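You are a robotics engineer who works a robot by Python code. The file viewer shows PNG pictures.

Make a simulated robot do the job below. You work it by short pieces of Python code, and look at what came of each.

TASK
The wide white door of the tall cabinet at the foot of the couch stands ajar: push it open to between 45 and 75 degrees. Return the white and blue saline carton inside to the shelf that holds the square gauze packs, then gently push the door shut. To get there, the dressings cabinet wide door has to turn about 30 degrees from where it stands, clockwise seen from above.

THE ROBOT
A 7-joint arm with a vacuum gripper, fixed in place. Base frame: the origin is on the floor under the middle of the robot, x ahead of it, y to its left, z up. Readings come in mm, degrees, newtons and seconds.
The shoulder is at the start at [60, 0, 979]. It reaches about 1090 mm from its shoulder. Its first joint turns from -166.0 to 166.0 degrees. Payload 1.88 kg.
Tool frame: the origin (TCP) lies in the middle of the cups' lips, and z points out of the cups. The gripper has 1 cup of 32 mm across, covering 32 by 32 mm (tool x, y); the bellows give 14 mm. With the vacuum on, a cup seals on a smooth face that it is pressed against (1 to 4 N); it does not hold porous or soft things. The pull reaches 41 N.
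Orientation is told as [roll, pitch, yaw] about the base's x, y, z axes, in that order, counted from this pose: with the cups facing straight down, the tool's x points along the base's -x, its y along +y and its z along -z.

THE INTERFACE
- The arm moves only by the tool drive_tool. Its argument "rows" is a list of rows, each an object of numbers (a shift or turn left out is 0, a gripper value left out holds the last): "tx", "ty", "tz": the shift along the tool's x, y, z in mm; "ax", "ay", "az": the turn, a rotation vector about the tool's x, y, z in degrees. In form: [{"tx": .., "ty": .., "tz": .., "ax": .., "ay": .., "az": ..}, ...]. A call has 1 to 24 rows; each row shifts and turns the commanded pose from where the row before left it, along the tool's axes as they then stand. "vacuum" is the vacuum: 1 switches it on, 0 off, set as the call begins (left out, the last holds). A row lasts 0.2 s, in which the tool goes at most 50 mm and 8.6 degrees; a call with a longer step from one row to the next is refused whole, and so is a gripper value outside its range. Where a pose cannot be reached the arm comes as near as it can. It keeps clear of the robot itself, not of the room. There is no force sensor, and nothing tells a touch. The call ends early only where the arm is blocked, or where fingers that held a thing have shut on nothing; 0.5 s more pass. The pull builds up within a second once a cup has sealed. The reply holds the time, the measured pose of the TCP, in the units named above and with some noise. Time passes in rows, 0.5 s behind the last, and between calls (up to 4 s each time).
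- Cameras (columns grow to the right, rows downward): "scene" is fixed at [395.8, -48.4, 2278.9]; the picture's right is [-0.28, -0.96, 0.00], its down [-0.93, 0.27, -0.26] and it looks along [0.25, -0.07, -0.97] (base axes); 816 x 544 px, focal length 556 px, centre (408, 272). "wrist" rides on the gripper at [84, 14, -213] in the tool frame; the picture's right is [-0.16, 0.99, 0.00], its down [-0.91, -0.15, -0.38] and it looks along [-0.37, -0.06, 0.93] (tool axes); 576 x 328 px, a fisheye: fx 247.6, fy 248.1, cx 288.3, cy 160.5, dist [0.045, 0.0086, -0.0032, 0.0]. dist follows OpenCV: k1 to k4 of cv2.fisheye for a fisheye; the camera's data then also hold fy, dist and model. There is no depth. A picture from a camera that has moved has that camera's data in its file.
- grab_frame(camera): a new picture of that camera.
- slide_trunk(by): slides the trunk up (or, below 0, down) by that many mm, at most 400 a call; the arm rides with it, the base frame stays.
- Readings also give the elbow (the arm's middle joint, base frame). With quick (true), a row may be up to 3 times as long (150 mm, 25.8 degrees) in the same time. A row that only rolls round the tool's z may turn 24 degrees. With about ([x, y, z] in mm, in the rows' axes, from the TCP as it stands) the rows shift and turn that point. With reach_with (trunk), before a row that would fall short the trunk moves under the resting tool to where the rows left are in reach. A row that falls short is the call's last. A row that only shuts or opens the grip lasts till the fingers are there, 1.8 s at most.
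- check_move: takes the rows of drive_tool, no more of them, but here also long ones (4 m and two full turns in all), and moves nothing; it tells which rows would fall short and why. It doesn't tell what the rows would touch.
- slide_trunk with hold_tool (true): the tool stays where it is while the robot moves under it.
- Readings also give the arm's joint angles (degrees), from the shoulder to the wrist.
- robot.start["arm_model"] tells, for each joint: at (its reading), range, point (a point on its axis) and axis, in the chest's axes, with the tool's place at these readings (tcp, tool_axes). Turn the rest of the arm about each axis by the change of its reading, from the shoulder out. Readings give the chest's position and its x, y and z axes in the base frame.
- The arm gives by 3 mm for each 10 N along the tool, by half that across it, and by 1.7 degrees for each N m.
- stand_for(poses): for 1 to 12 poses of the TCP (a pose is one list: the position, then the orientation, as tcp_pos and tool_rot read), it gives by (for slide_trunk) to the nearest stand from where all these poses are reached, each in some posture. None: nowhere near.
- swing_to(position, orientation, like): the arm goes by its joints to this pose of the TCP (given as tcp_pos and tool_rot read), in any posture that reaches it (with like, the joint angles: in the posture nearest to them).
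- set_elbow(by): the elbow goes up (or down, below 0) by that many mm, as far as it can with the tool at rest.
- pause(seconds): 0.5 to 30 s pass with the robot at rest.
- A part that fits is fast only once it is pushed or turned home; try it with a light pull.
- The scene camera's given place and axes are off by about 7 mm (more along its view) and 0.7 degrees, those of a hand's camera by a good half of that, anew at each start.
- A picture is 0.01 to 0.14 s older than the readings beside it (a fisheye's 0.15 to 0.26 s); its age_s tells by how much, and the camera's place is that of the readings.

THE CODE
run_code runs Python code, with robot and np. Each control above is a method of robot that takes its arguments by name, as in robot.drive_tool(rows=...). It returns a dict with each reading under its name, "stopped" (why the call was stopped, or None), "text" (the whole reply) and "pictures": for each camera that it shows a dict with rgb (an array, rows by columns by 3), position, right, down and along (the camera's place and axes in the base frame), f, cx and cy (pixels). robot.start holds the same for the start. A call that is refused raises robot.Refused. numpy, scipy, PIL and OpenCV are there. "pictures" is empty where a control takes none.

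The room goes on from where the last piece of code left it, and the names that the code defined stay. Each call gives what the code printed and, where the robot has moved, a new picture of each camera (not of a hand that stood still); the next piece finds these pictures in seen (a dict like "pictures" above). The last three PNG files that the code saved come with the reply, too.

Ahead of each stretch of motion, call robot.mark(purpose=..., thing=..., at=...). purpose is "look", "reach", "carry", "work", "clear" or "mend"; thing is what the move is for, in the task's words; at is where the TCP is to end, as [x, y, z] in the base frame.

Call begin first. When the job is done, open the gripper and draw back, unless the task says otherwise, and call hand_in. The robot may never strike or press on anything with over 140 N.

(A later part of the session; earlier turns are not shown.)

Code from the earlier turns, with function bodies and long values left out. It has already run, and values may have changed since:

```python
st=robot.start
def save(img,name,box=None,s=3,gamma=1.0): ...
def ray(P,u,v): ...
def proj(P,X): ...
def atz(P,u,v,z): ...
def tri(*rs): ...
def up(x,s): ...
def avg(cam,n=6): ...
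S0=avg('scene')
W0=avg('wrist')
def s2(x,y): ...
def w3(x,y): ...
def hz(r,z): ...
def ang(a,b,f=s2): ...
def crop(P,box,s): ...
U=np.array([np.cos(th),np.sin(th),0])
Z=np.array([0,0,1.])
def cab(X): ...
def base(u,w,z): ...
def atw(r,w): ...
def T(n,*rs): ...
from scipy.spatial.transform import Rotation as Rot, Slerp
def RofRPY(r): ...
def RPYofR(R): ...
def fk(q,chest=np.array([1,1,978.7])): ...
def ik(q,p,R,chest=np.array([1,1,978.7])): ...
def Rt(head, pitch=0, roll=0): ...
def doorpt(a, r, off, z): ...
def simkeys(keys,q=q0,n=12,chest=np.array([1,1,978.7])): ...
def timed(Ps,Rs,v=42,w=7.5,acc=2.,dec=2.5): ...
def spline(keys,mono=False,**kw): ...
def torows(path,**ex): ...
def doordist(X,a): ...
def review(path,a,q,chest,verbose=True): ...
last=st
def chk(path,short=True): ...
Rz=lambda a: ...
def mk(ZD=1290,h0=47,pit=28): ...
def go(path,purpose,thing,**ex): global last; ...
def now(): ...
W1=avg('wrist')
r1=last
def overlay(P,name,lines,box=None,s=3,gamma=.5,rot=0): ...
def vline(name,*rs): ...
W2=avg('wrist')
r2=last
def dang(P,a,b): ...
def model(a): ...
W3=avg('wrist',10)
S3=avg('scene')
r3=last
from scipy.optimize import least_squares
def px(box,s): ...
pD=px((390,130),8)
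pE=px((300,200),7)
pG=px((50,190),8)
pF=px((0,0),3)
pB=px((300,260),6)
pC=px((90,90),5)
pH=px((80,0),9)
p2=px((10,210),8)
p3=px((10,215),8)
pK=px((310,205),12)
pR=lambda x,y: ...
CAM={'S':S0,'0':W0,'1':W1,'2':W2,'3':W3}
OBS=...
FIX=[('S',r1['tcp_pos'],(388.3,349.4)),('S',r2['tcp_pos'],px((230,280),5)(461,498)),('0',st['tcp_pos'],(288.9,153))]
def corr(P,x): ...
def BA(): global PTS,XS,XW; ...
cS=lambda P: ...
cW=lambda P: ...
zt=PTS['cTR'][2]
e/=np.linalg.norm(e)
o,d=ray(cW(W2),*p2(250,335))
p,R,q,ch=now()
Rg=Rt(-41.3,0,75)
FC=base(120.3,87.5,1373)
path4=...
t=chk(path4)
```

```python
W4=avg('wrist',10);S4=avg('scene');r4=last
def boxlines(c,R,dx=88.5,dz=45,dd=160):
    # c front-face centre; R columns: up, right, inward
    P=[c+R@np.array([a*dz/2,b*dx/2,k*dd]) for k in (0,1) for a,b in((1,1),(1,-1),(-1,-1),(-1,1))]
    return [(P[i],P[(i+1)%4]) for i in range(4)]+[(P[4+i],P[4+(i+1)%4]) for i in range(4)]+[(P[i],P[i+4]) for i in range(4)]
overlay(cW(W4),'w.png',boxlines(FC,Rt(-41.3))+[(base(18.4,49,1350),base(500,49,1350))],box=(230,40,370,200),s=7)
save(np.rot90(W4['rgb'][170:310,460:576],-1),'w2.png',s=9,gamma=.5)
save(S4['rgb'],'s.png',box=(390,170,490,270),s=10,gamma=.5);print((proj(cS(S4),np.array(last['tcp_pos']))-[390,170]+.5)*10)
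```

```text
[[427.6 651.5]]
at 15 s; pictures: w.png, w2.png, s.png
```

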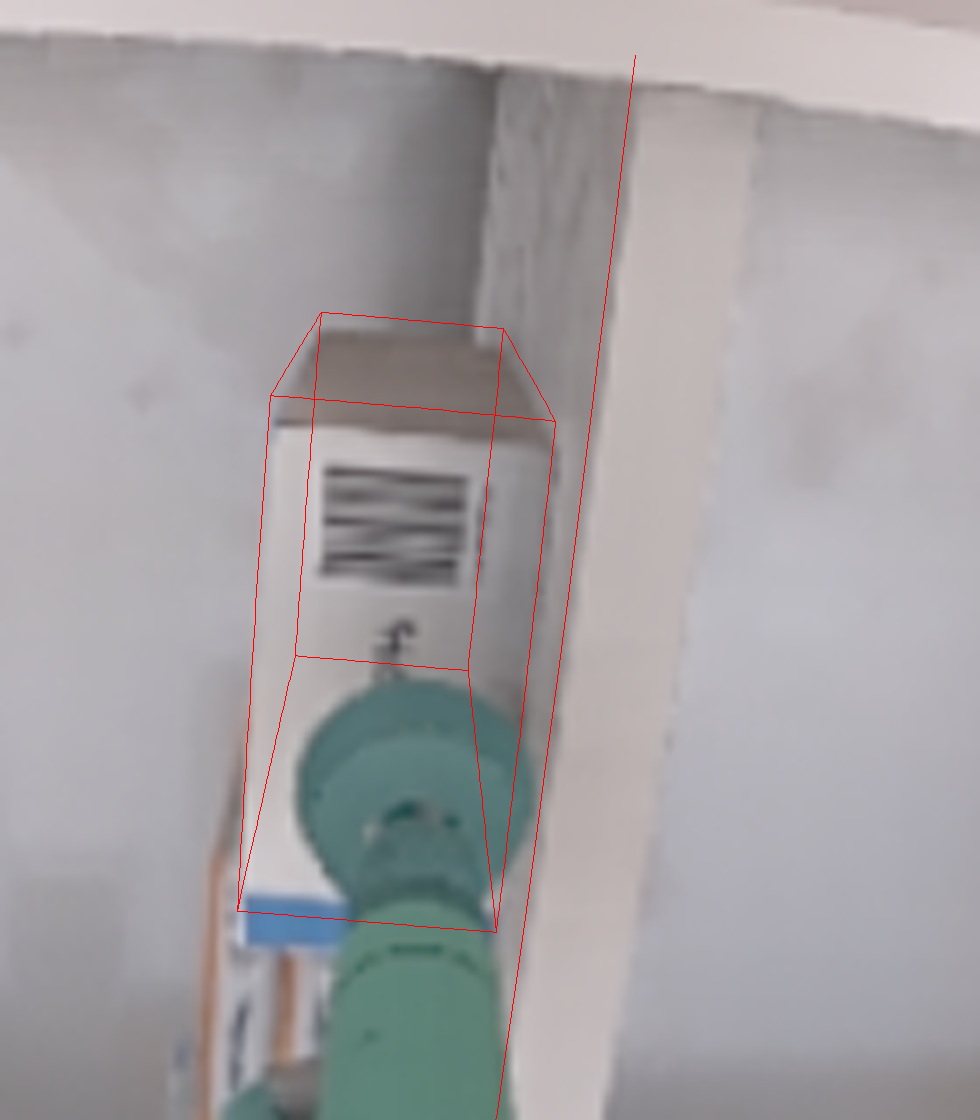

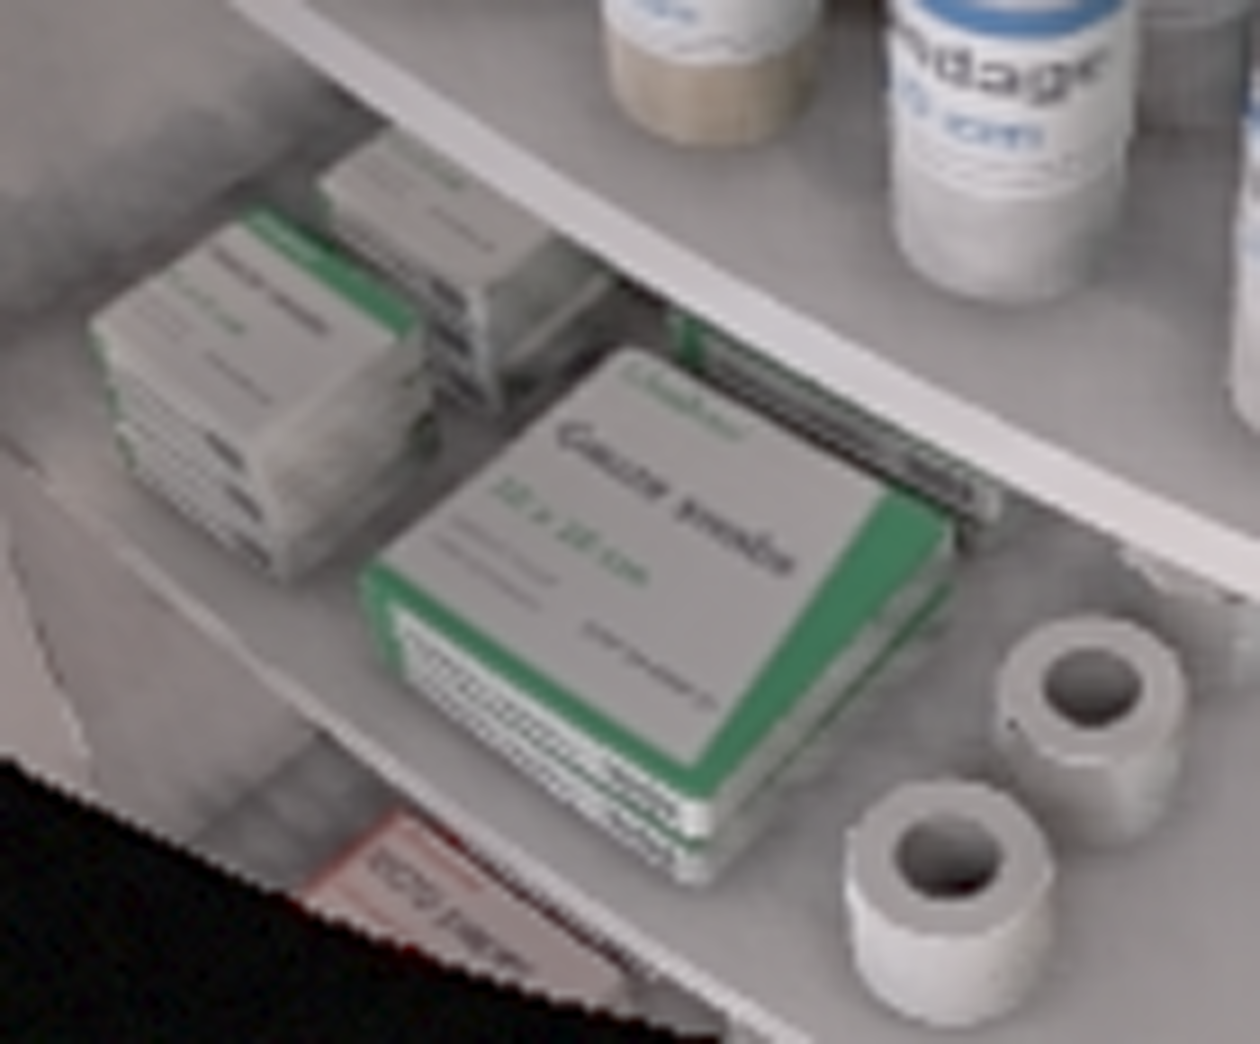

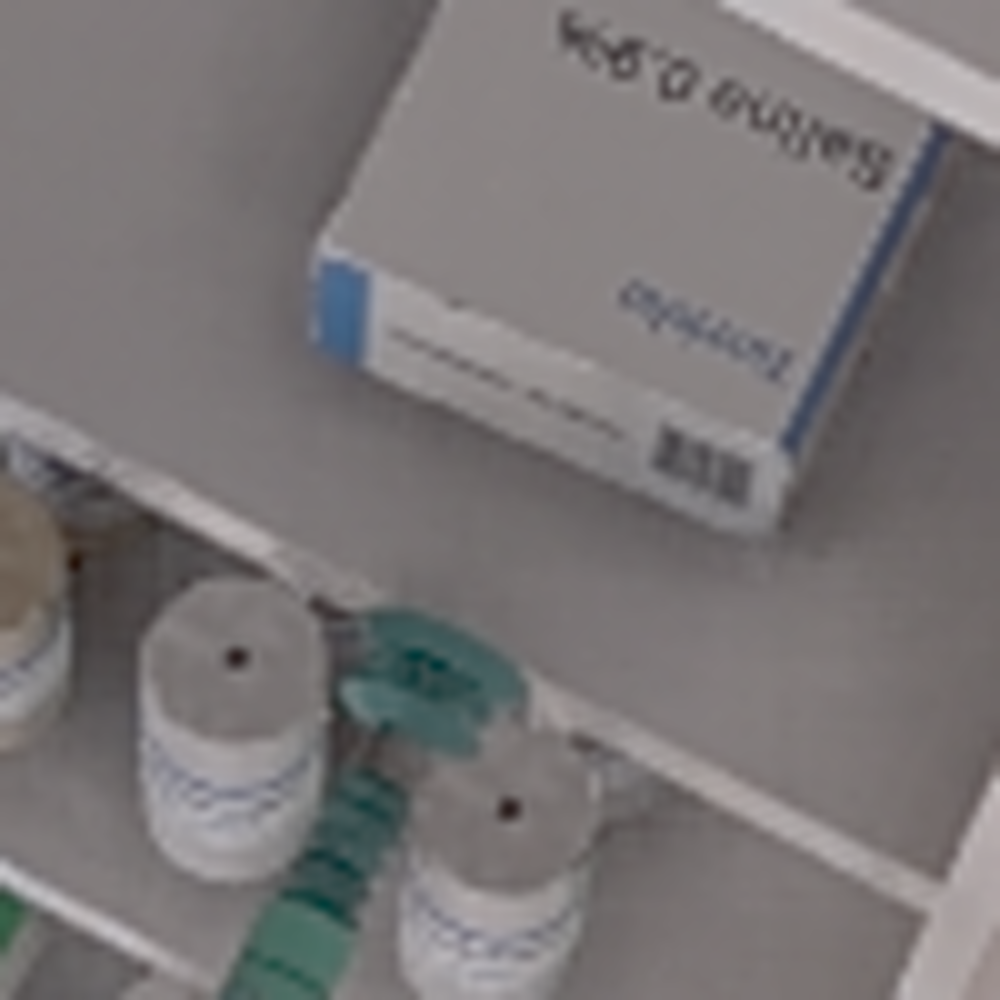

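```python
p4=px((230,40),7);pQ=lambda x,y:px((460,170),9)(y,1259-x)
CAM['4']=W4
OBS['cTR']['4']=p4(273,424);OBS['cTL']['4']=p4(234,943);OBS['bar']['4']=p4(393,526)
OBS['tape']['4']=pQ(948,858);OBS['greenTR']['4']=pQ(705,805);OBS['greenBR']['4']=pQ(700,888)
OBS['cBR']={'S':pD(618,757),'4':p4(553,447)}
FIX.append(('S',r4['tcp_pos'],px((390,170),10)(445,663)))
BA()
e=PTS['cTL']-PTS['cTR'];e[2]=0;e/=np.linalg.norm(e);print('face heading',np.degrees(np.arctan2(e[1],e[0]))-90)
T('rear',ray(cW(W2),*p2(250,335)),ray(cW(W4),*p4(322,329)))
we=cab(PTS['shSal'])[1]
for n,r in [('W3',ray(cW(W3),*pH(700,150))),('W3',ray(cW(W3),*pH(365,5))),('W4',ray(cW(W4),*pQ(810,1040))),('W0',ray(cW(W0),*pC(530,488))),('S',ray(cS(S0),*pB(932,368)))]: print(n,cab(atw(r,we)))
print(cab((PTS['cTL']+PTS['cBR'])/2))
```

```text
[0.66, -1.51, -7.56, 0.36, -0.09, -0.94] [0.54, 4.21, -2.82, -0.26, -0.09, 0.07] rms 0.3707820851764396 max 4.000658132411559
cTR [  80.7   91.1 1394.2]
cTL [ 168.9   83.4 1395. ]
bar [  94.7   89.4 1374.1]
roll1 [ 117.6   86.2 1148.9]
roll2 [ 184.5   86.7 1149. ]
tape [197.6  87.9 798.2]
greenTR [254.5  67.6 796. ]
greenBR [254.9  62.8 755.7]
shSal [  22.6   50.5 1349.3]
sh3 [  22.3   50.3 1045.5]
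d [  5.3  12.9 774.2]
handle [  84.2 -242.3  769.5]
cBR [  79.8   91.  1350.4]
face heading -40.664927564080486
rear [ 817.9 -347.2 1393.6] cab [  91.9  246.5 1393.6] [0.6, 0.6]
W3 [275.6  50.5 748.3]
W3 [153.8  50.5 747.6]
W4 [213.3  50.5 736.3]
W0 [ 21.5  50.5 734.6]
S [ 22.1  50.5 741.3]
[ 124.3   87.2 1372.7]
at 15 s; pictures: none, as the robot has not moved
```

```python
p,R,q,ch=now()
Rg=Rt(-41,0,75);FC=base(124.5,87.2,1373)
path5=spline([(p,R),(FC-22*Rg[:,2],Rg),(FC+6*Rg[:,2],Rg)],mono=True,v=14,acc=1.5,dec=6)
print([cab(x[0]).round(1).tolist() for x in path5])
go(path5,'reach','saline carton',vacuum=1)
```

```text
[[116.1, 37.0, 1369.7], [117.4, 41.2, 1370.4], [120.5, 53.0, 1372.2], [122.7, 65.2, 1373.0], [123.8, 75.2, 1373.0], [124.5, 83.1, 1373.0], [124.9, 88.7, 1373.0], [125.0, 92.1, 1373.0], [125.0, 93.2, 1373.0]]
t: 17.5
tcp_pos: [734.3, -215.0, 1373.9]
tool_rot: [-89.8, 15.0, 48.9]
joint angles: [2.1, -1.7, 10.1, 86.5, -107.4, 45.7, -19.5]
elbow: [122.4, -3.3, 1367.5]
joints allow a turn about the tool's z of: [230.0, -150.0]
trunk travel left (down, up): [-422.0, 168.0]
chest position: [-1.7, 2.4, 979.8]
chest axes: [[1.0, 0.0, 0.0019], [0.0, 1.0, -0.0021], [-0.0019, 0.0021, 1.0]]
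aim [ 734.5 -214.4 1373. ] [-90.  15.  49.] cab [ 124.4   93.5 1373.9]
at 18 s; pictures: scene, wrist
```

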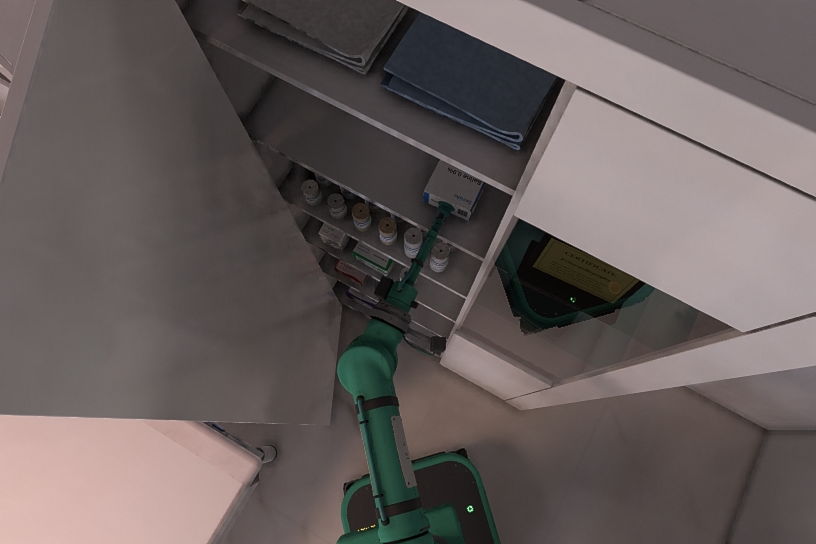

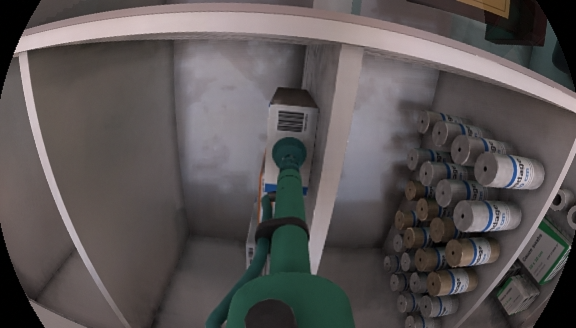

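```python
W5=avg('wrist',10);S5=avg('scene');r5=last
save(np.hstack([w['rgb'][70:220,245:335] for w in (W4,W5)]),'w.png',s=7,gamma=.5)
save(np.hstack([w['rgb'][150:270,400:500] for w in (S4,S5)]),'s.png',s=8,gamma=.5)
save(np.hstack([w['rgb'][260:544,310:510] for w in (S4,S5)]),'s2.png',s=4,gamma=.5)
for r in (r1,r2,r3,r4,r5):
    Rc=np.array(r['chest axes']).T
    print(Rc@fk(np.array(r['joint angles']),np.zeros(3))[0]+r['chest position']-r['tcp_pos'])
for i in range(3):
    g=robot.grab_frame(camera='wrist')['pictures']['wrist'];print(g['position'],g['along'].round(4).tolist())
```

```text
[0.7 0.2 0.3]
[ 0.5 -0.4  0.4]
[0.6 0.5 1.1]
[0.6 0.5 0.6]
[-0.1 -0.3  1.7]
[ 518.3 -139.6 1382.1] [0.9433, -0.3299, -0.037]
[ 518.3 -139.6 1382.1] [0.9433, -0.3299, -0.037]
[ 518.3 -139.6 1382.1] [0.9433, -0.3299, -0.037]
at 18 s; pictures: w.png, s.png, s2.png
```

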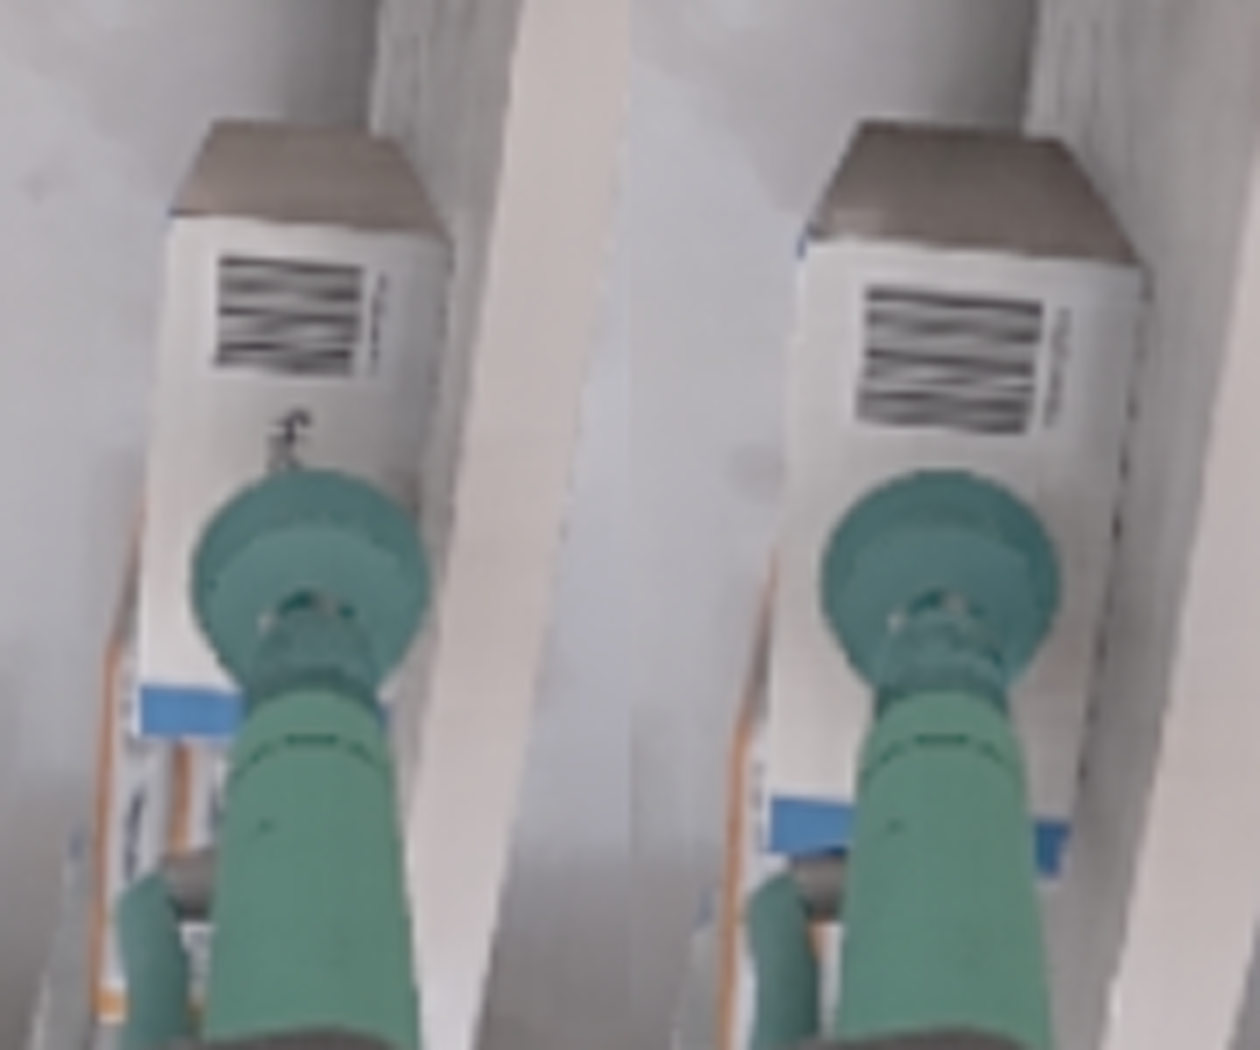

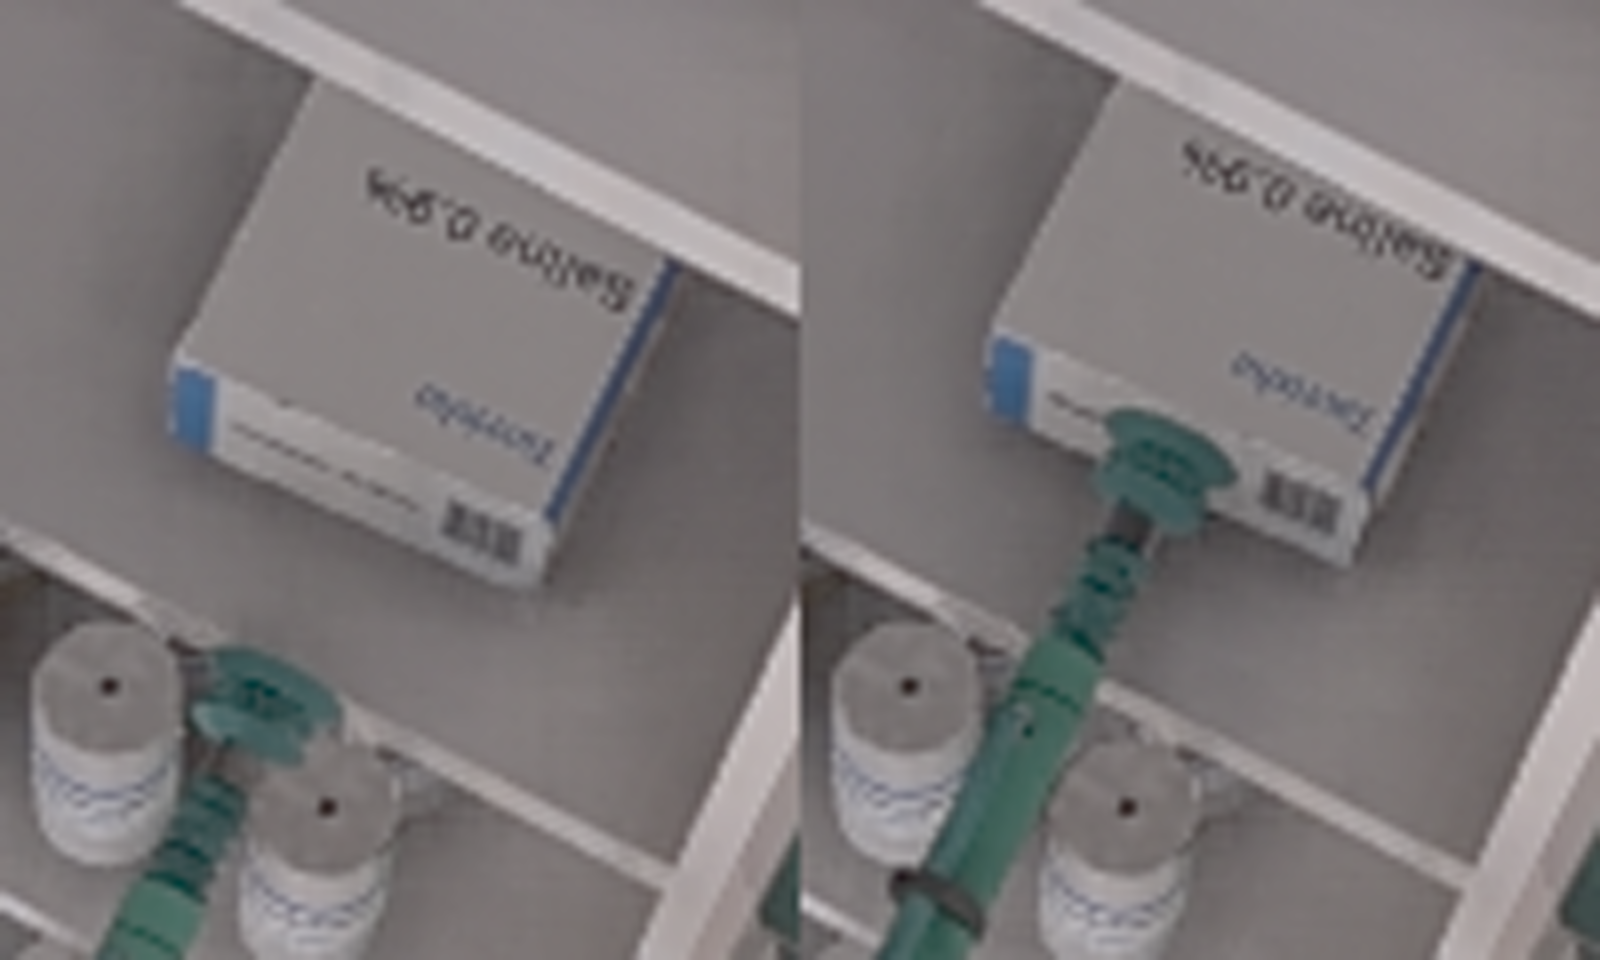

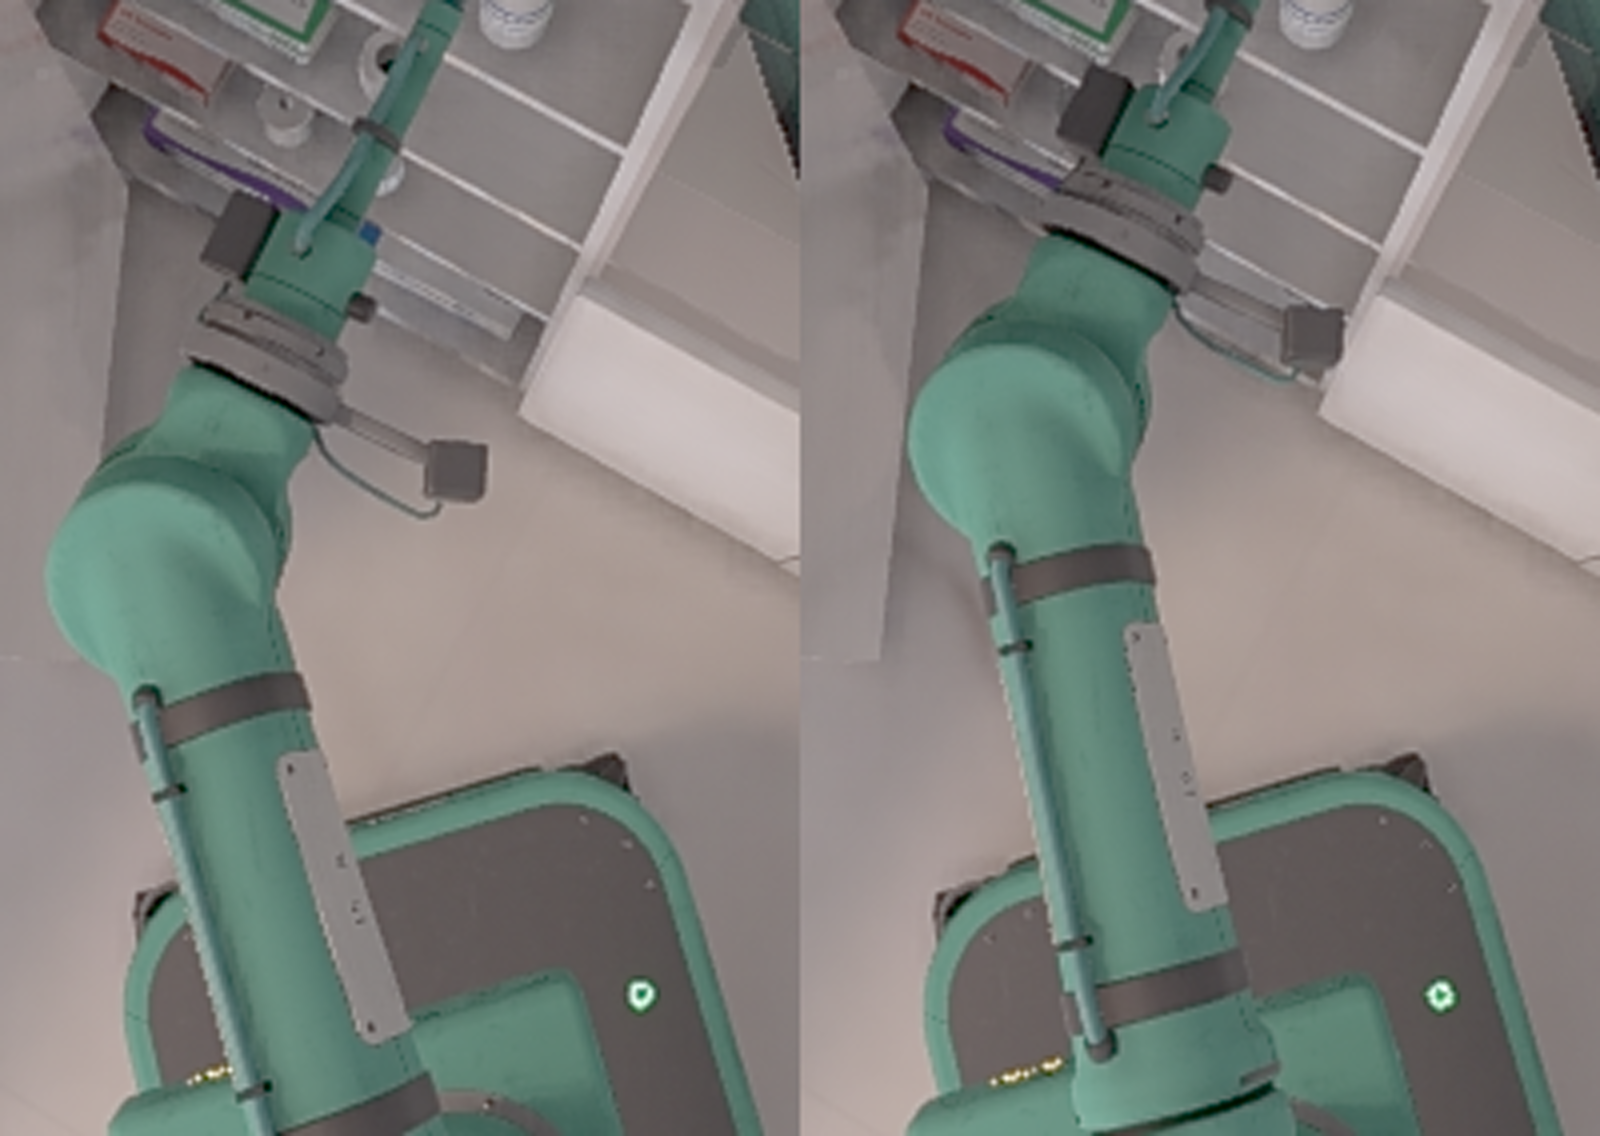

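```python
p=path5[-1][0];R=Rg
path6=spline([(p,R),(p+Z*20-Rg[:,2]*12,R)],v=8,acc=4,dec=2)
go(path6,'carry','saline carton')
W6=avg('wrist');S6=avg('scene');r6=last
save(np.hstack([w['rgb'][70:220,245:365] for w in (W5,W6)]),'w.png',s=6,gamma=.5)
save(np.hstack([w['rgb'][150:270,400:500] for w in (S5,S6)]),'s.png',s=7,gamma=.5)
```

```text
t: 19.1
tcp_pos: [724.8, -205.2, 1393.4]
tool_rot: [-89.6, 14.9, 49.5]
joint angles: [1.2, -2.5, 8.5, 86.1, -103.7, 45.8, -24.0]
elbow: [113.9, -2.0, 1372.2]
joints allow a turn about the tool's z of: [200.0, -150.0]
trunk travel left (down, up): [-422.0, 168.0]
chest position: [-1.7, 2.4, 979.8]
chest axes: [[1.0, 0.0, 0.0019], [0.0, 1.0, -0.0021], [-0.0019, 0.0021, 1.0]]
aim [ 725.5 -206.5 1393. ] [-90.  15.  49.] cab [ 124.4   79.8 1393.4]
at 19 s; pictures: scene, wrist, w.png, s.png
```

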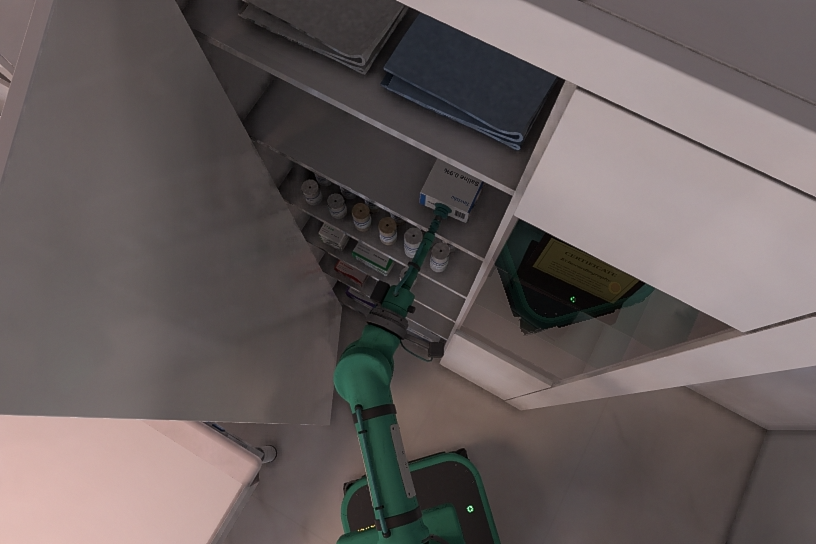

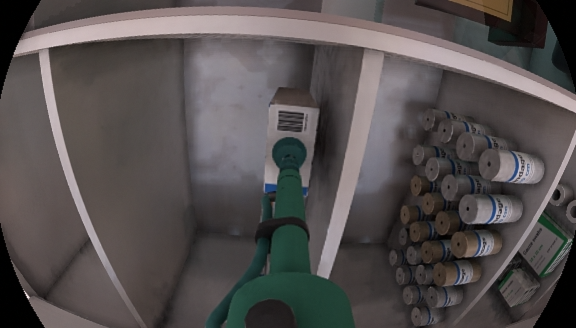

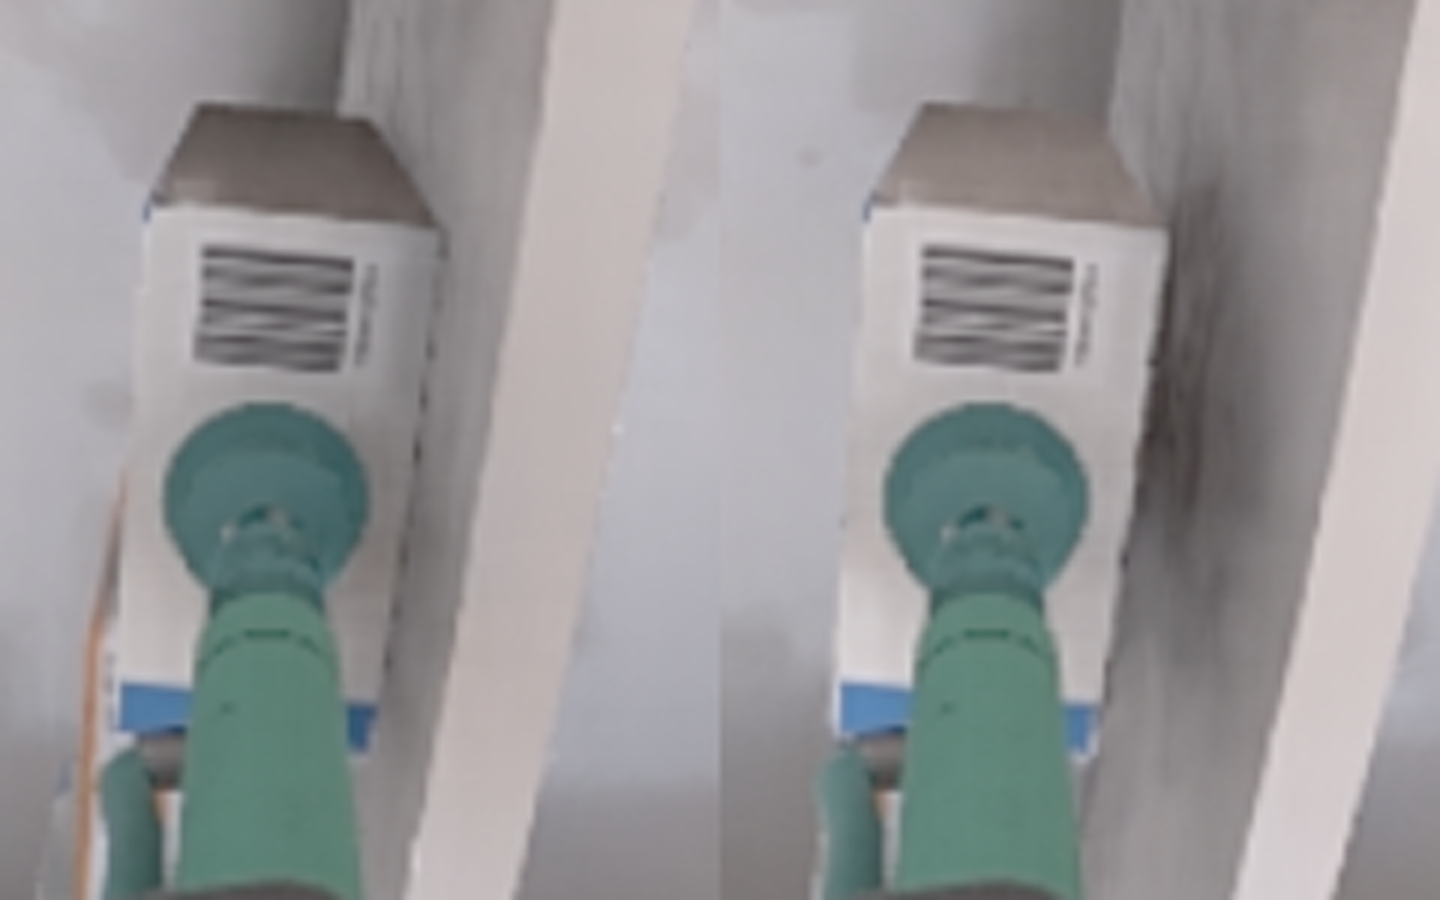

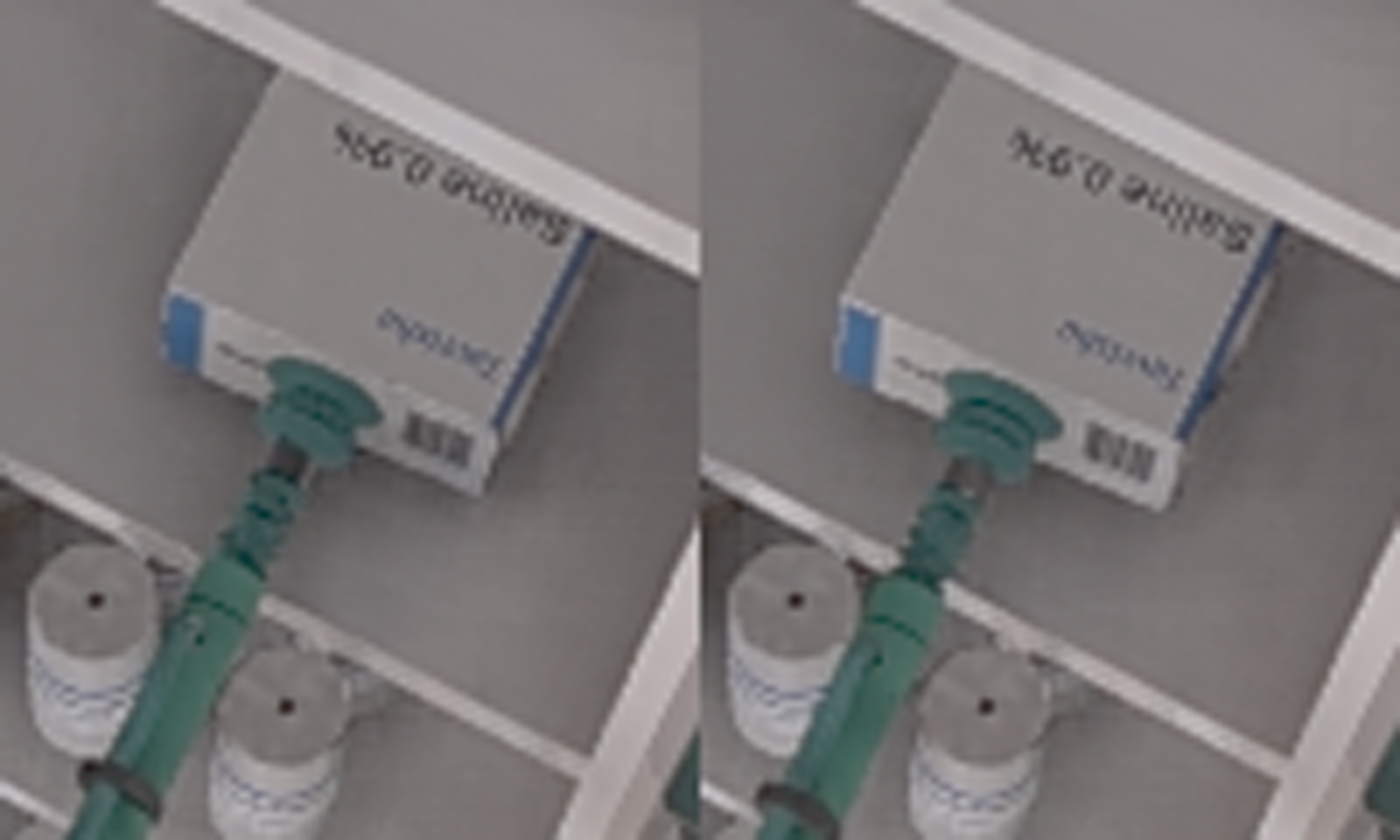

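```python
for x in [(412,238),(346,357),(288,459)]: print('tape',cab(hz(ray(cW(W3),*pH(*x)),798)))
for x in [(343,225),(280,345),(236,450)]: print('tape right',cab(hz(ray(cW(W3),*pH(*x)),798)))
for x in [(1552,815),(1522,960)]: print('wall',cab(hz(ray(cW(W3),*pR(*x)),746)))
p,R,q,ch=now();p,R=path6[-1]
Rp=Rt(-45.3,0,75)
def rounded(pts,rad):
    out=[pts[0]]
    for a,b,c,r in zip(pts[:-2],pts[1:-1],pts[2:],rad):
        s=b+(a-b)/np.linalg.norm(a-b)*r[0];e=b+(c-b)/np.linalg.norm(c-b)*r[1]
        out+=list(np.linspace(out[-1],s,40)[1:]);out+=[(1-t)**2*s+2*t*(1-t)*b+t*t*e for t in np.linspace(0,1,40)[1:]]
    out+=list(np.linspace(out[-1],pts[-1],40)[1:]);return np.array(out)
Ps=rounded([p,base(106,-165,1400),base(98,-160,800),base(97,-110,798)],[(55,70),(70,45)])
L=np.r_[0,np.cumsum(np.linalg.norm(np.diff(Ps,axis=0),axis=1))]
path7=timed(Ps,Slerp([0,1],Rot.from_matrix([R,Rp]))(np.clip(L/500,0,1)),v=42,acc=3,dec=3.5)
print(len(path7)-1);q7=review(path7,64,q,ch);print([cab(x[0]).round().tolist() for x in path7])
print(chk(path7));print(chk(path7[::2]+[(base(97,100,750),Rp)],False))
```

```text
tape [197.   87.6 798. ]
tape [196.8 151.9 798. ]
tape [195.2 213.6 798. ]
tape right [174.9  93.  798. ]
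tape right [174.3 157.1 798. ]
tape right [176.4 217.7 798. ]
wall [ 24.2 397.6 746. ]
wall [ 18.7 149.1 746. ]
24
[ 725. -207. 1393.] [   1.   -3.    9.   86. -105.   47.  -23.] e0.000 door wrist 130 cab body 53
[ 720. -202. 1393.] [   0.   -3.    9.   87. -106.   47.  -23.] e0.000 door wrist 127 cab body 60
[ 705. -188. 1394.] [  -2.   -6.    9.   89. -106.   50.  -24.] e0.000 door wrist 119 cab body 81
[ 679. -166. 1395.] [  -5.   -9.    9.   93. -107.   55.  -26.] e0.000 door wrist 105 cab body 115
[ 649. -138. 1396.] [ -10.  -13.    9.   96. -108.   61.  -28.] e0.000 door wrist 88 cab body 156
[ 618. -111. 1397.] [ -16.  -16.    9.   99. -110.   68.  -31.] e0.000 door wrist 74 cab body 197
[ 587.  -84. 1398.] [ -22.  -19.    9.  101. -112.   76.  -34.] e0.000 door wrist 69 cab body 238
[ 557.  -58. 1390.] [ -28.  -21.    9.  104. -115.   85.  -37.] e0.000 door wrist 75 cab body 277
[ 542.  -45. 1355.] [ -32.  -23.   12.  109. -118.   90.  -34.] e0.000 door wrist 80 cab body 297
[ 540.  -44. 1314.] [ -32.  -24.   14.  113. -120.   91.  -28.] e0.000 door wrist 80 cab body 299
[ 540.  -45. 1273.] [ -32.  -24.   17.  116. -122.   92.  -22.] e0.000 door wrist 78 cab body 299
[ 540.  -45. 1232.] [ -32.  -23.   20.  119. -124.   93.  -17.] e0.000 door wrist 77 cab body 299
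[ 540.  -46. 1191.] [ -32.  -22.   23.  121. -126.   95.  -11.] e0.000 door wrist 76 cab body 298
[ 540.  -47. 1150.] [ -32.  -20.   26.  123. -127.   96.   -5.] e0.000 door wrist 74 cab body 298
[ 540.  -47. 1109.] [ -32.  -18.   29.  124. -129.   98.    2.] e0.000 door wrist 73 cab body 298
[ 539.  -48. 1068.] [ -32.  -14.   33.  124. -130.   99.    8.] e0.000 door wrist 74 cab body 297
[ 539.  -49. 1027.] [ -32.  -11.   37.  123. -132.  101.   14.] e0.000 door wrist 74 cab body 297
[539. -49. 985.] [ -32.   -6.   40.  122. -134.  102.   20.] e0.000 door wrist 75 cab body 297
[539. -50. 944.] [ -32.   -1.   44.  119. -135.  104.   25.] e0.000 door wrist 75 cab body 296
[539. -50. 903.] [ -32.    4.   48.  116. -136.  106.   30.] e0.000 door wrist 75 cab body 296
[539. -51. 862.] [ -32.   10.   51.  112. -137.  107.   34.] e0.000 door wrist 76 cab body 295
[544. -57. 824.] [ -30.   16.   54.  108. -139.  108.   37.] e0.000 door wrist 74 cab body 287
[557. -72. 802.] [ -27.   19.   55.  104. -143.  109.   39.] e0.000 door wrist 70 cab body 268
[569. -84. 798.] [ -24.   20.   55.  103. -146.  109.   38.] e0.000 door wrist 69 cab body 251
[573. -89. 798.] [ -23.   21.   55.  103. -146.  108.   38.] e0.000 door wrist 68 cab body 245
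[[124.0, 81.0, 1393.0], [124.0, 74.0, 1393.0], [122.0, 54.0, 1394.0], [120.0, 20.0, 1395.0], [117.0, -21.0, 1396.0], [114.0, -62.0, 1397.0], [111.0, -103.0, 1398.0], [108.0, -143.0, 1390.0], [106.0, -162.0, 1355.0], [105.0, -164.0, 1314.0], [104.0, -164.0, 1273.0], [104.0, -164.0, 1232.0], [103.0, -163.0, 1191.0], [103.0, -163.0, 1150.0], [102.0, -163.0, 1109.0], [102.0, -162.0, 1068.0], [101.0, -162.0, 1027.0], [100.0, -162.0, 985.0], [100.0, -161.0, 944.0], [99.0, -161.0, 903.0], [99.0, -160.0, 862.0], [98.0, -152.0, 824.0], [98.0, -133.0, 802.0], [97.0, -116.0, 798.0], [97.0, -110.0, 798.0]]
every row is in reach
every row is in reach
at 19 s; pictures: scene, wrist
```

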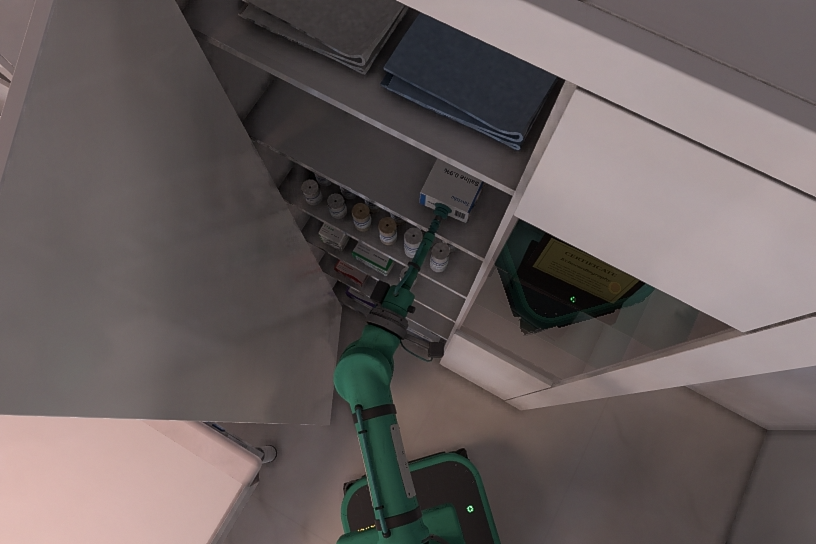

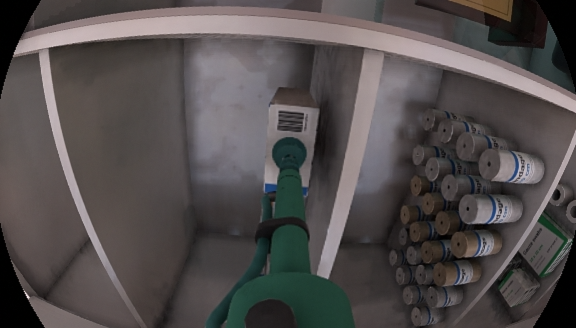

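```python
go(path7,'carry','saline carton')
W7=avg('wrist',10);S7=avg('scene');r7=last
p,R,q,ch=now()
ML=[(base(22,50,z),base(500,50,z)) for z in (1045,743)]+[(base(22,50,743),base(22,400,743))]
overlay(cW(W7),'w.png',boxlines(p,R@Rz(-75),dd=156)+ML,rot=-1)
overlay(cS(S7),'s.png',boxlines(p,R@Rz(-75),dd=156)+ML,box=(340,240,500,400),s=7)
```

```text
t: 24.3
tcp_pos: [573.1, -87.6, 796.8]
tool_rot: [-89.9, 14.9, 44.9]
joint angles: [-23.2, 21.7, 51.9, 104.9, -146.6, 108.5, 39.0]
elbow: [313.5, 106.8, 1180.5]
joints allow a turn about the tool's z of: [140.0, -210.0]
trunk travel left (down, up): [-422.0, 168.0]
chest position: [-0.2, 2.1, 976.7]
chest axes: [[1.0, 0.0001, 0.0007], [0.0, 1.0, -0.0018], [-0.0007, 0.0018, 1.0]]
aim [572.6 -88.5 798. ] [-90.   15.   44.7] cab [  98.  -110.3  796.8]
at 24 s; pictures: scene, wrist, w.png, s.png
```

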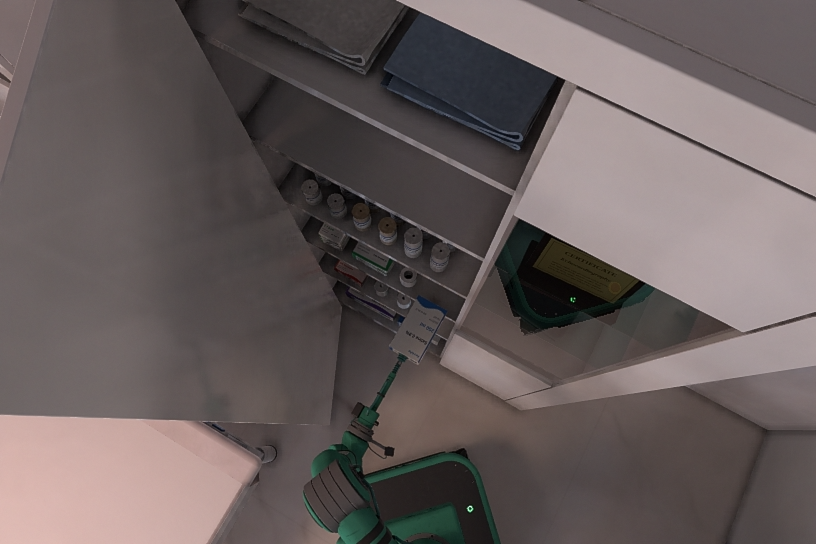

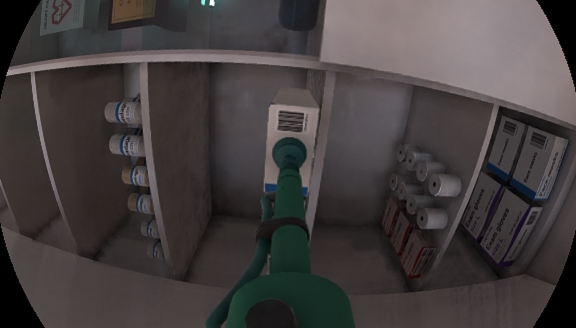

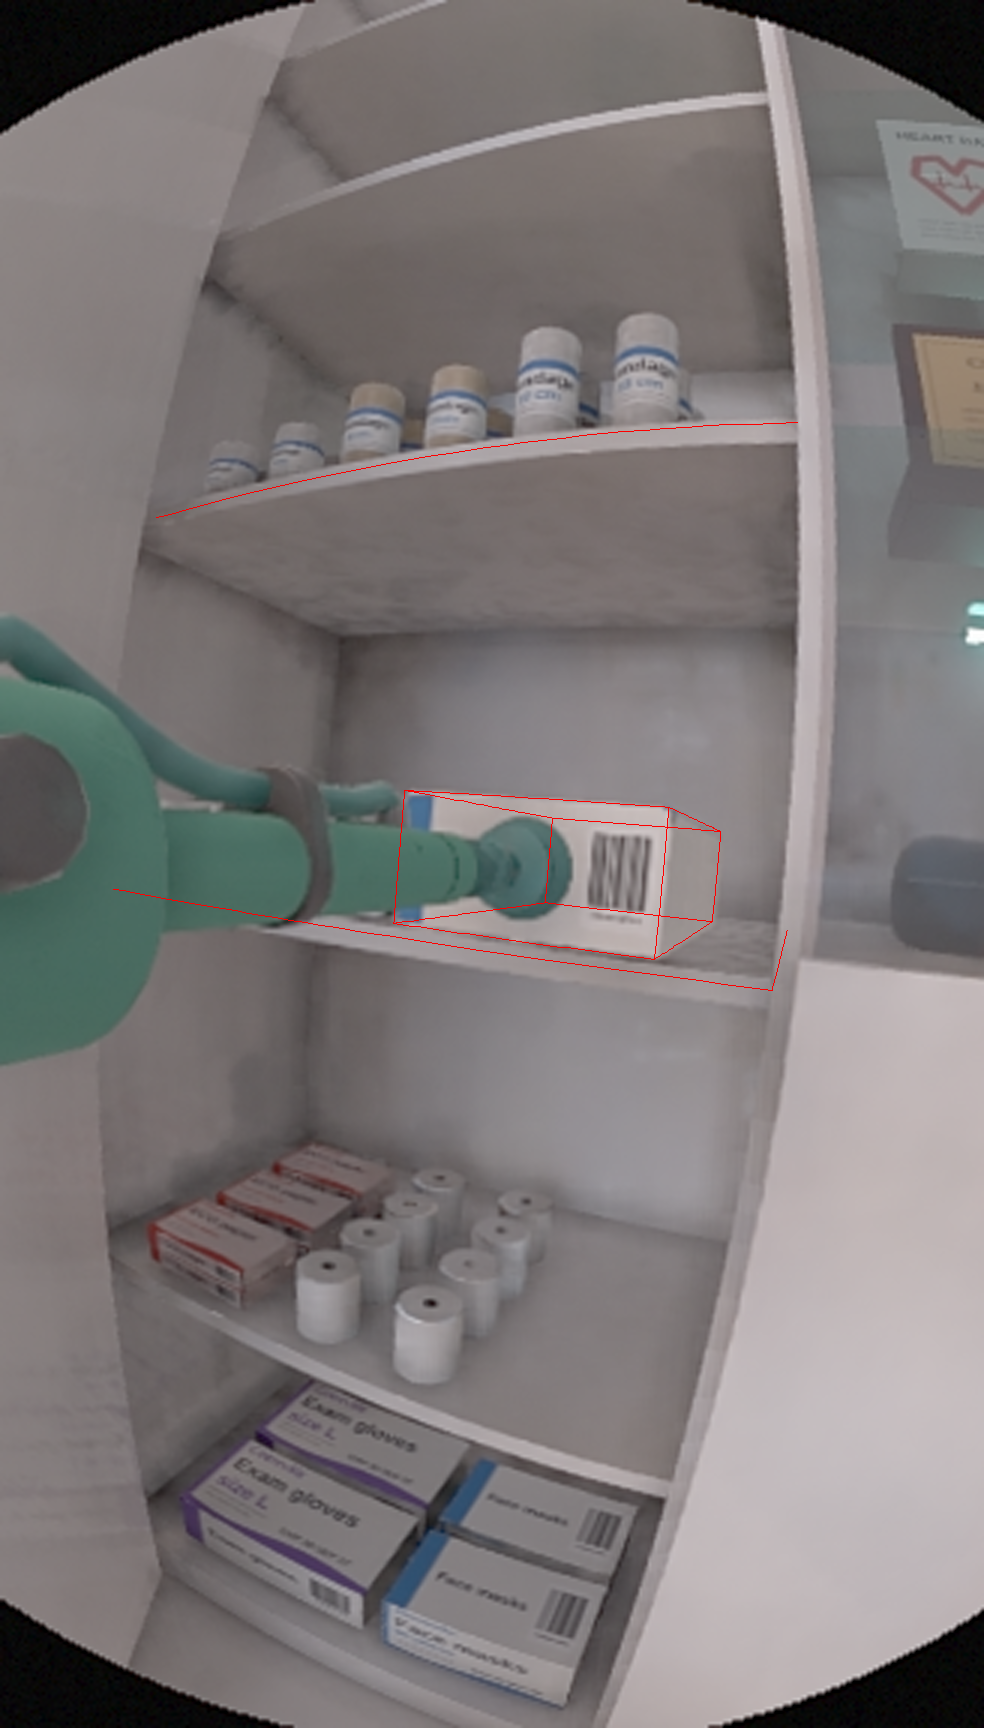

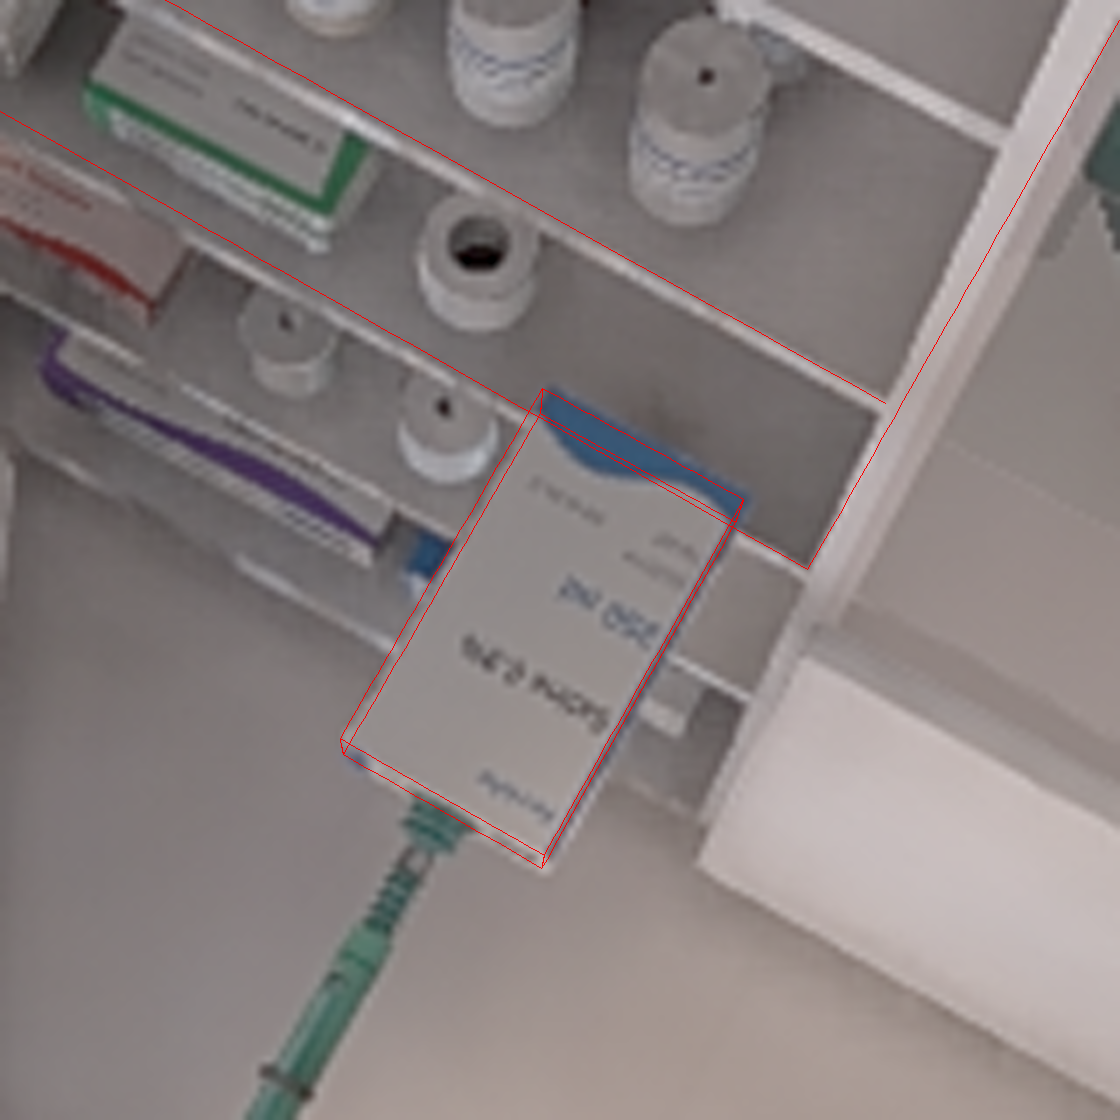

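```python
from scipy.ndimage import map_coordinates
def prof(P,us,w,zs):
    g=P['rgb'].mean(2);return np.array([map_coordinates(g,proj(P,np.array([base(u,w,z) for u in us]))[:,::-1].T,order=1).mean() for z in zs])
zs=np.arange(722,756);print(dict(zip(zs.tolist(),prof(cW(W7),np.arange(30,90,2),50,zs).round().tolist())))
zs=np.arange(1326,1358);print(dict(zip(zs.tolist(),prof(cW(W5),np.arange(30,70,2),50,zs).round().tolist())))
overlay(cW(W7),'w.png',ML,box=(255,50,355,210),s=8,rot=-1)
```

```text
{722: 75.0, 723: 75.0, 724: 75.0, 725: 75.0, 726: 74.0, 727: 74.0, 728: 74.0, 729: 74.0, 730: 73.0, 731: 73.0, 732: 76.0, 733: 82.0, 734: 89.0, 735: 94.0, 736: 94.0, 737: 94.0, 738: 93.0, 739: 92.0, 740: 92.0, 741: 92.0, 742: 91.0, 743: 91.0, 744: 91.0, 745: 91.0, 746: 90.0, 747: 89.0, 748: 79.0, 749: 63.0, 750: 55.0, 751: 55.0, 752: 60.0, 753: 66.0, 754: 71.0, 755: 73.0}
{1326: 132.0, 1327: 133.0, 1328: 132.0, 1329: 132.0, 1330: 131.0, 1331: 132.0, 1332: 131.0, 1333: 134.0, 1334: 141.0, 1335: 143.0, 1336: 142.0, 1337: 142.0, 1338: 142.0, 1339: 141.0, 1340: 141.0, 1341: 140.0, 1342: 140.0, 1343: 139.0, 1344: 139.0, 1345: 139.0, 1346: 139.0, 1347: 139.0, 1348: 137.0, 1349: 104.0, 1350: 87.0, 1351: 88.0, 1352: 87.0, 1353: 86.0, 1354: 85.0, 1355: 84.0, 1356: 80.0, 1357: 74.0}
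at 24 s; pictures: w.png
```

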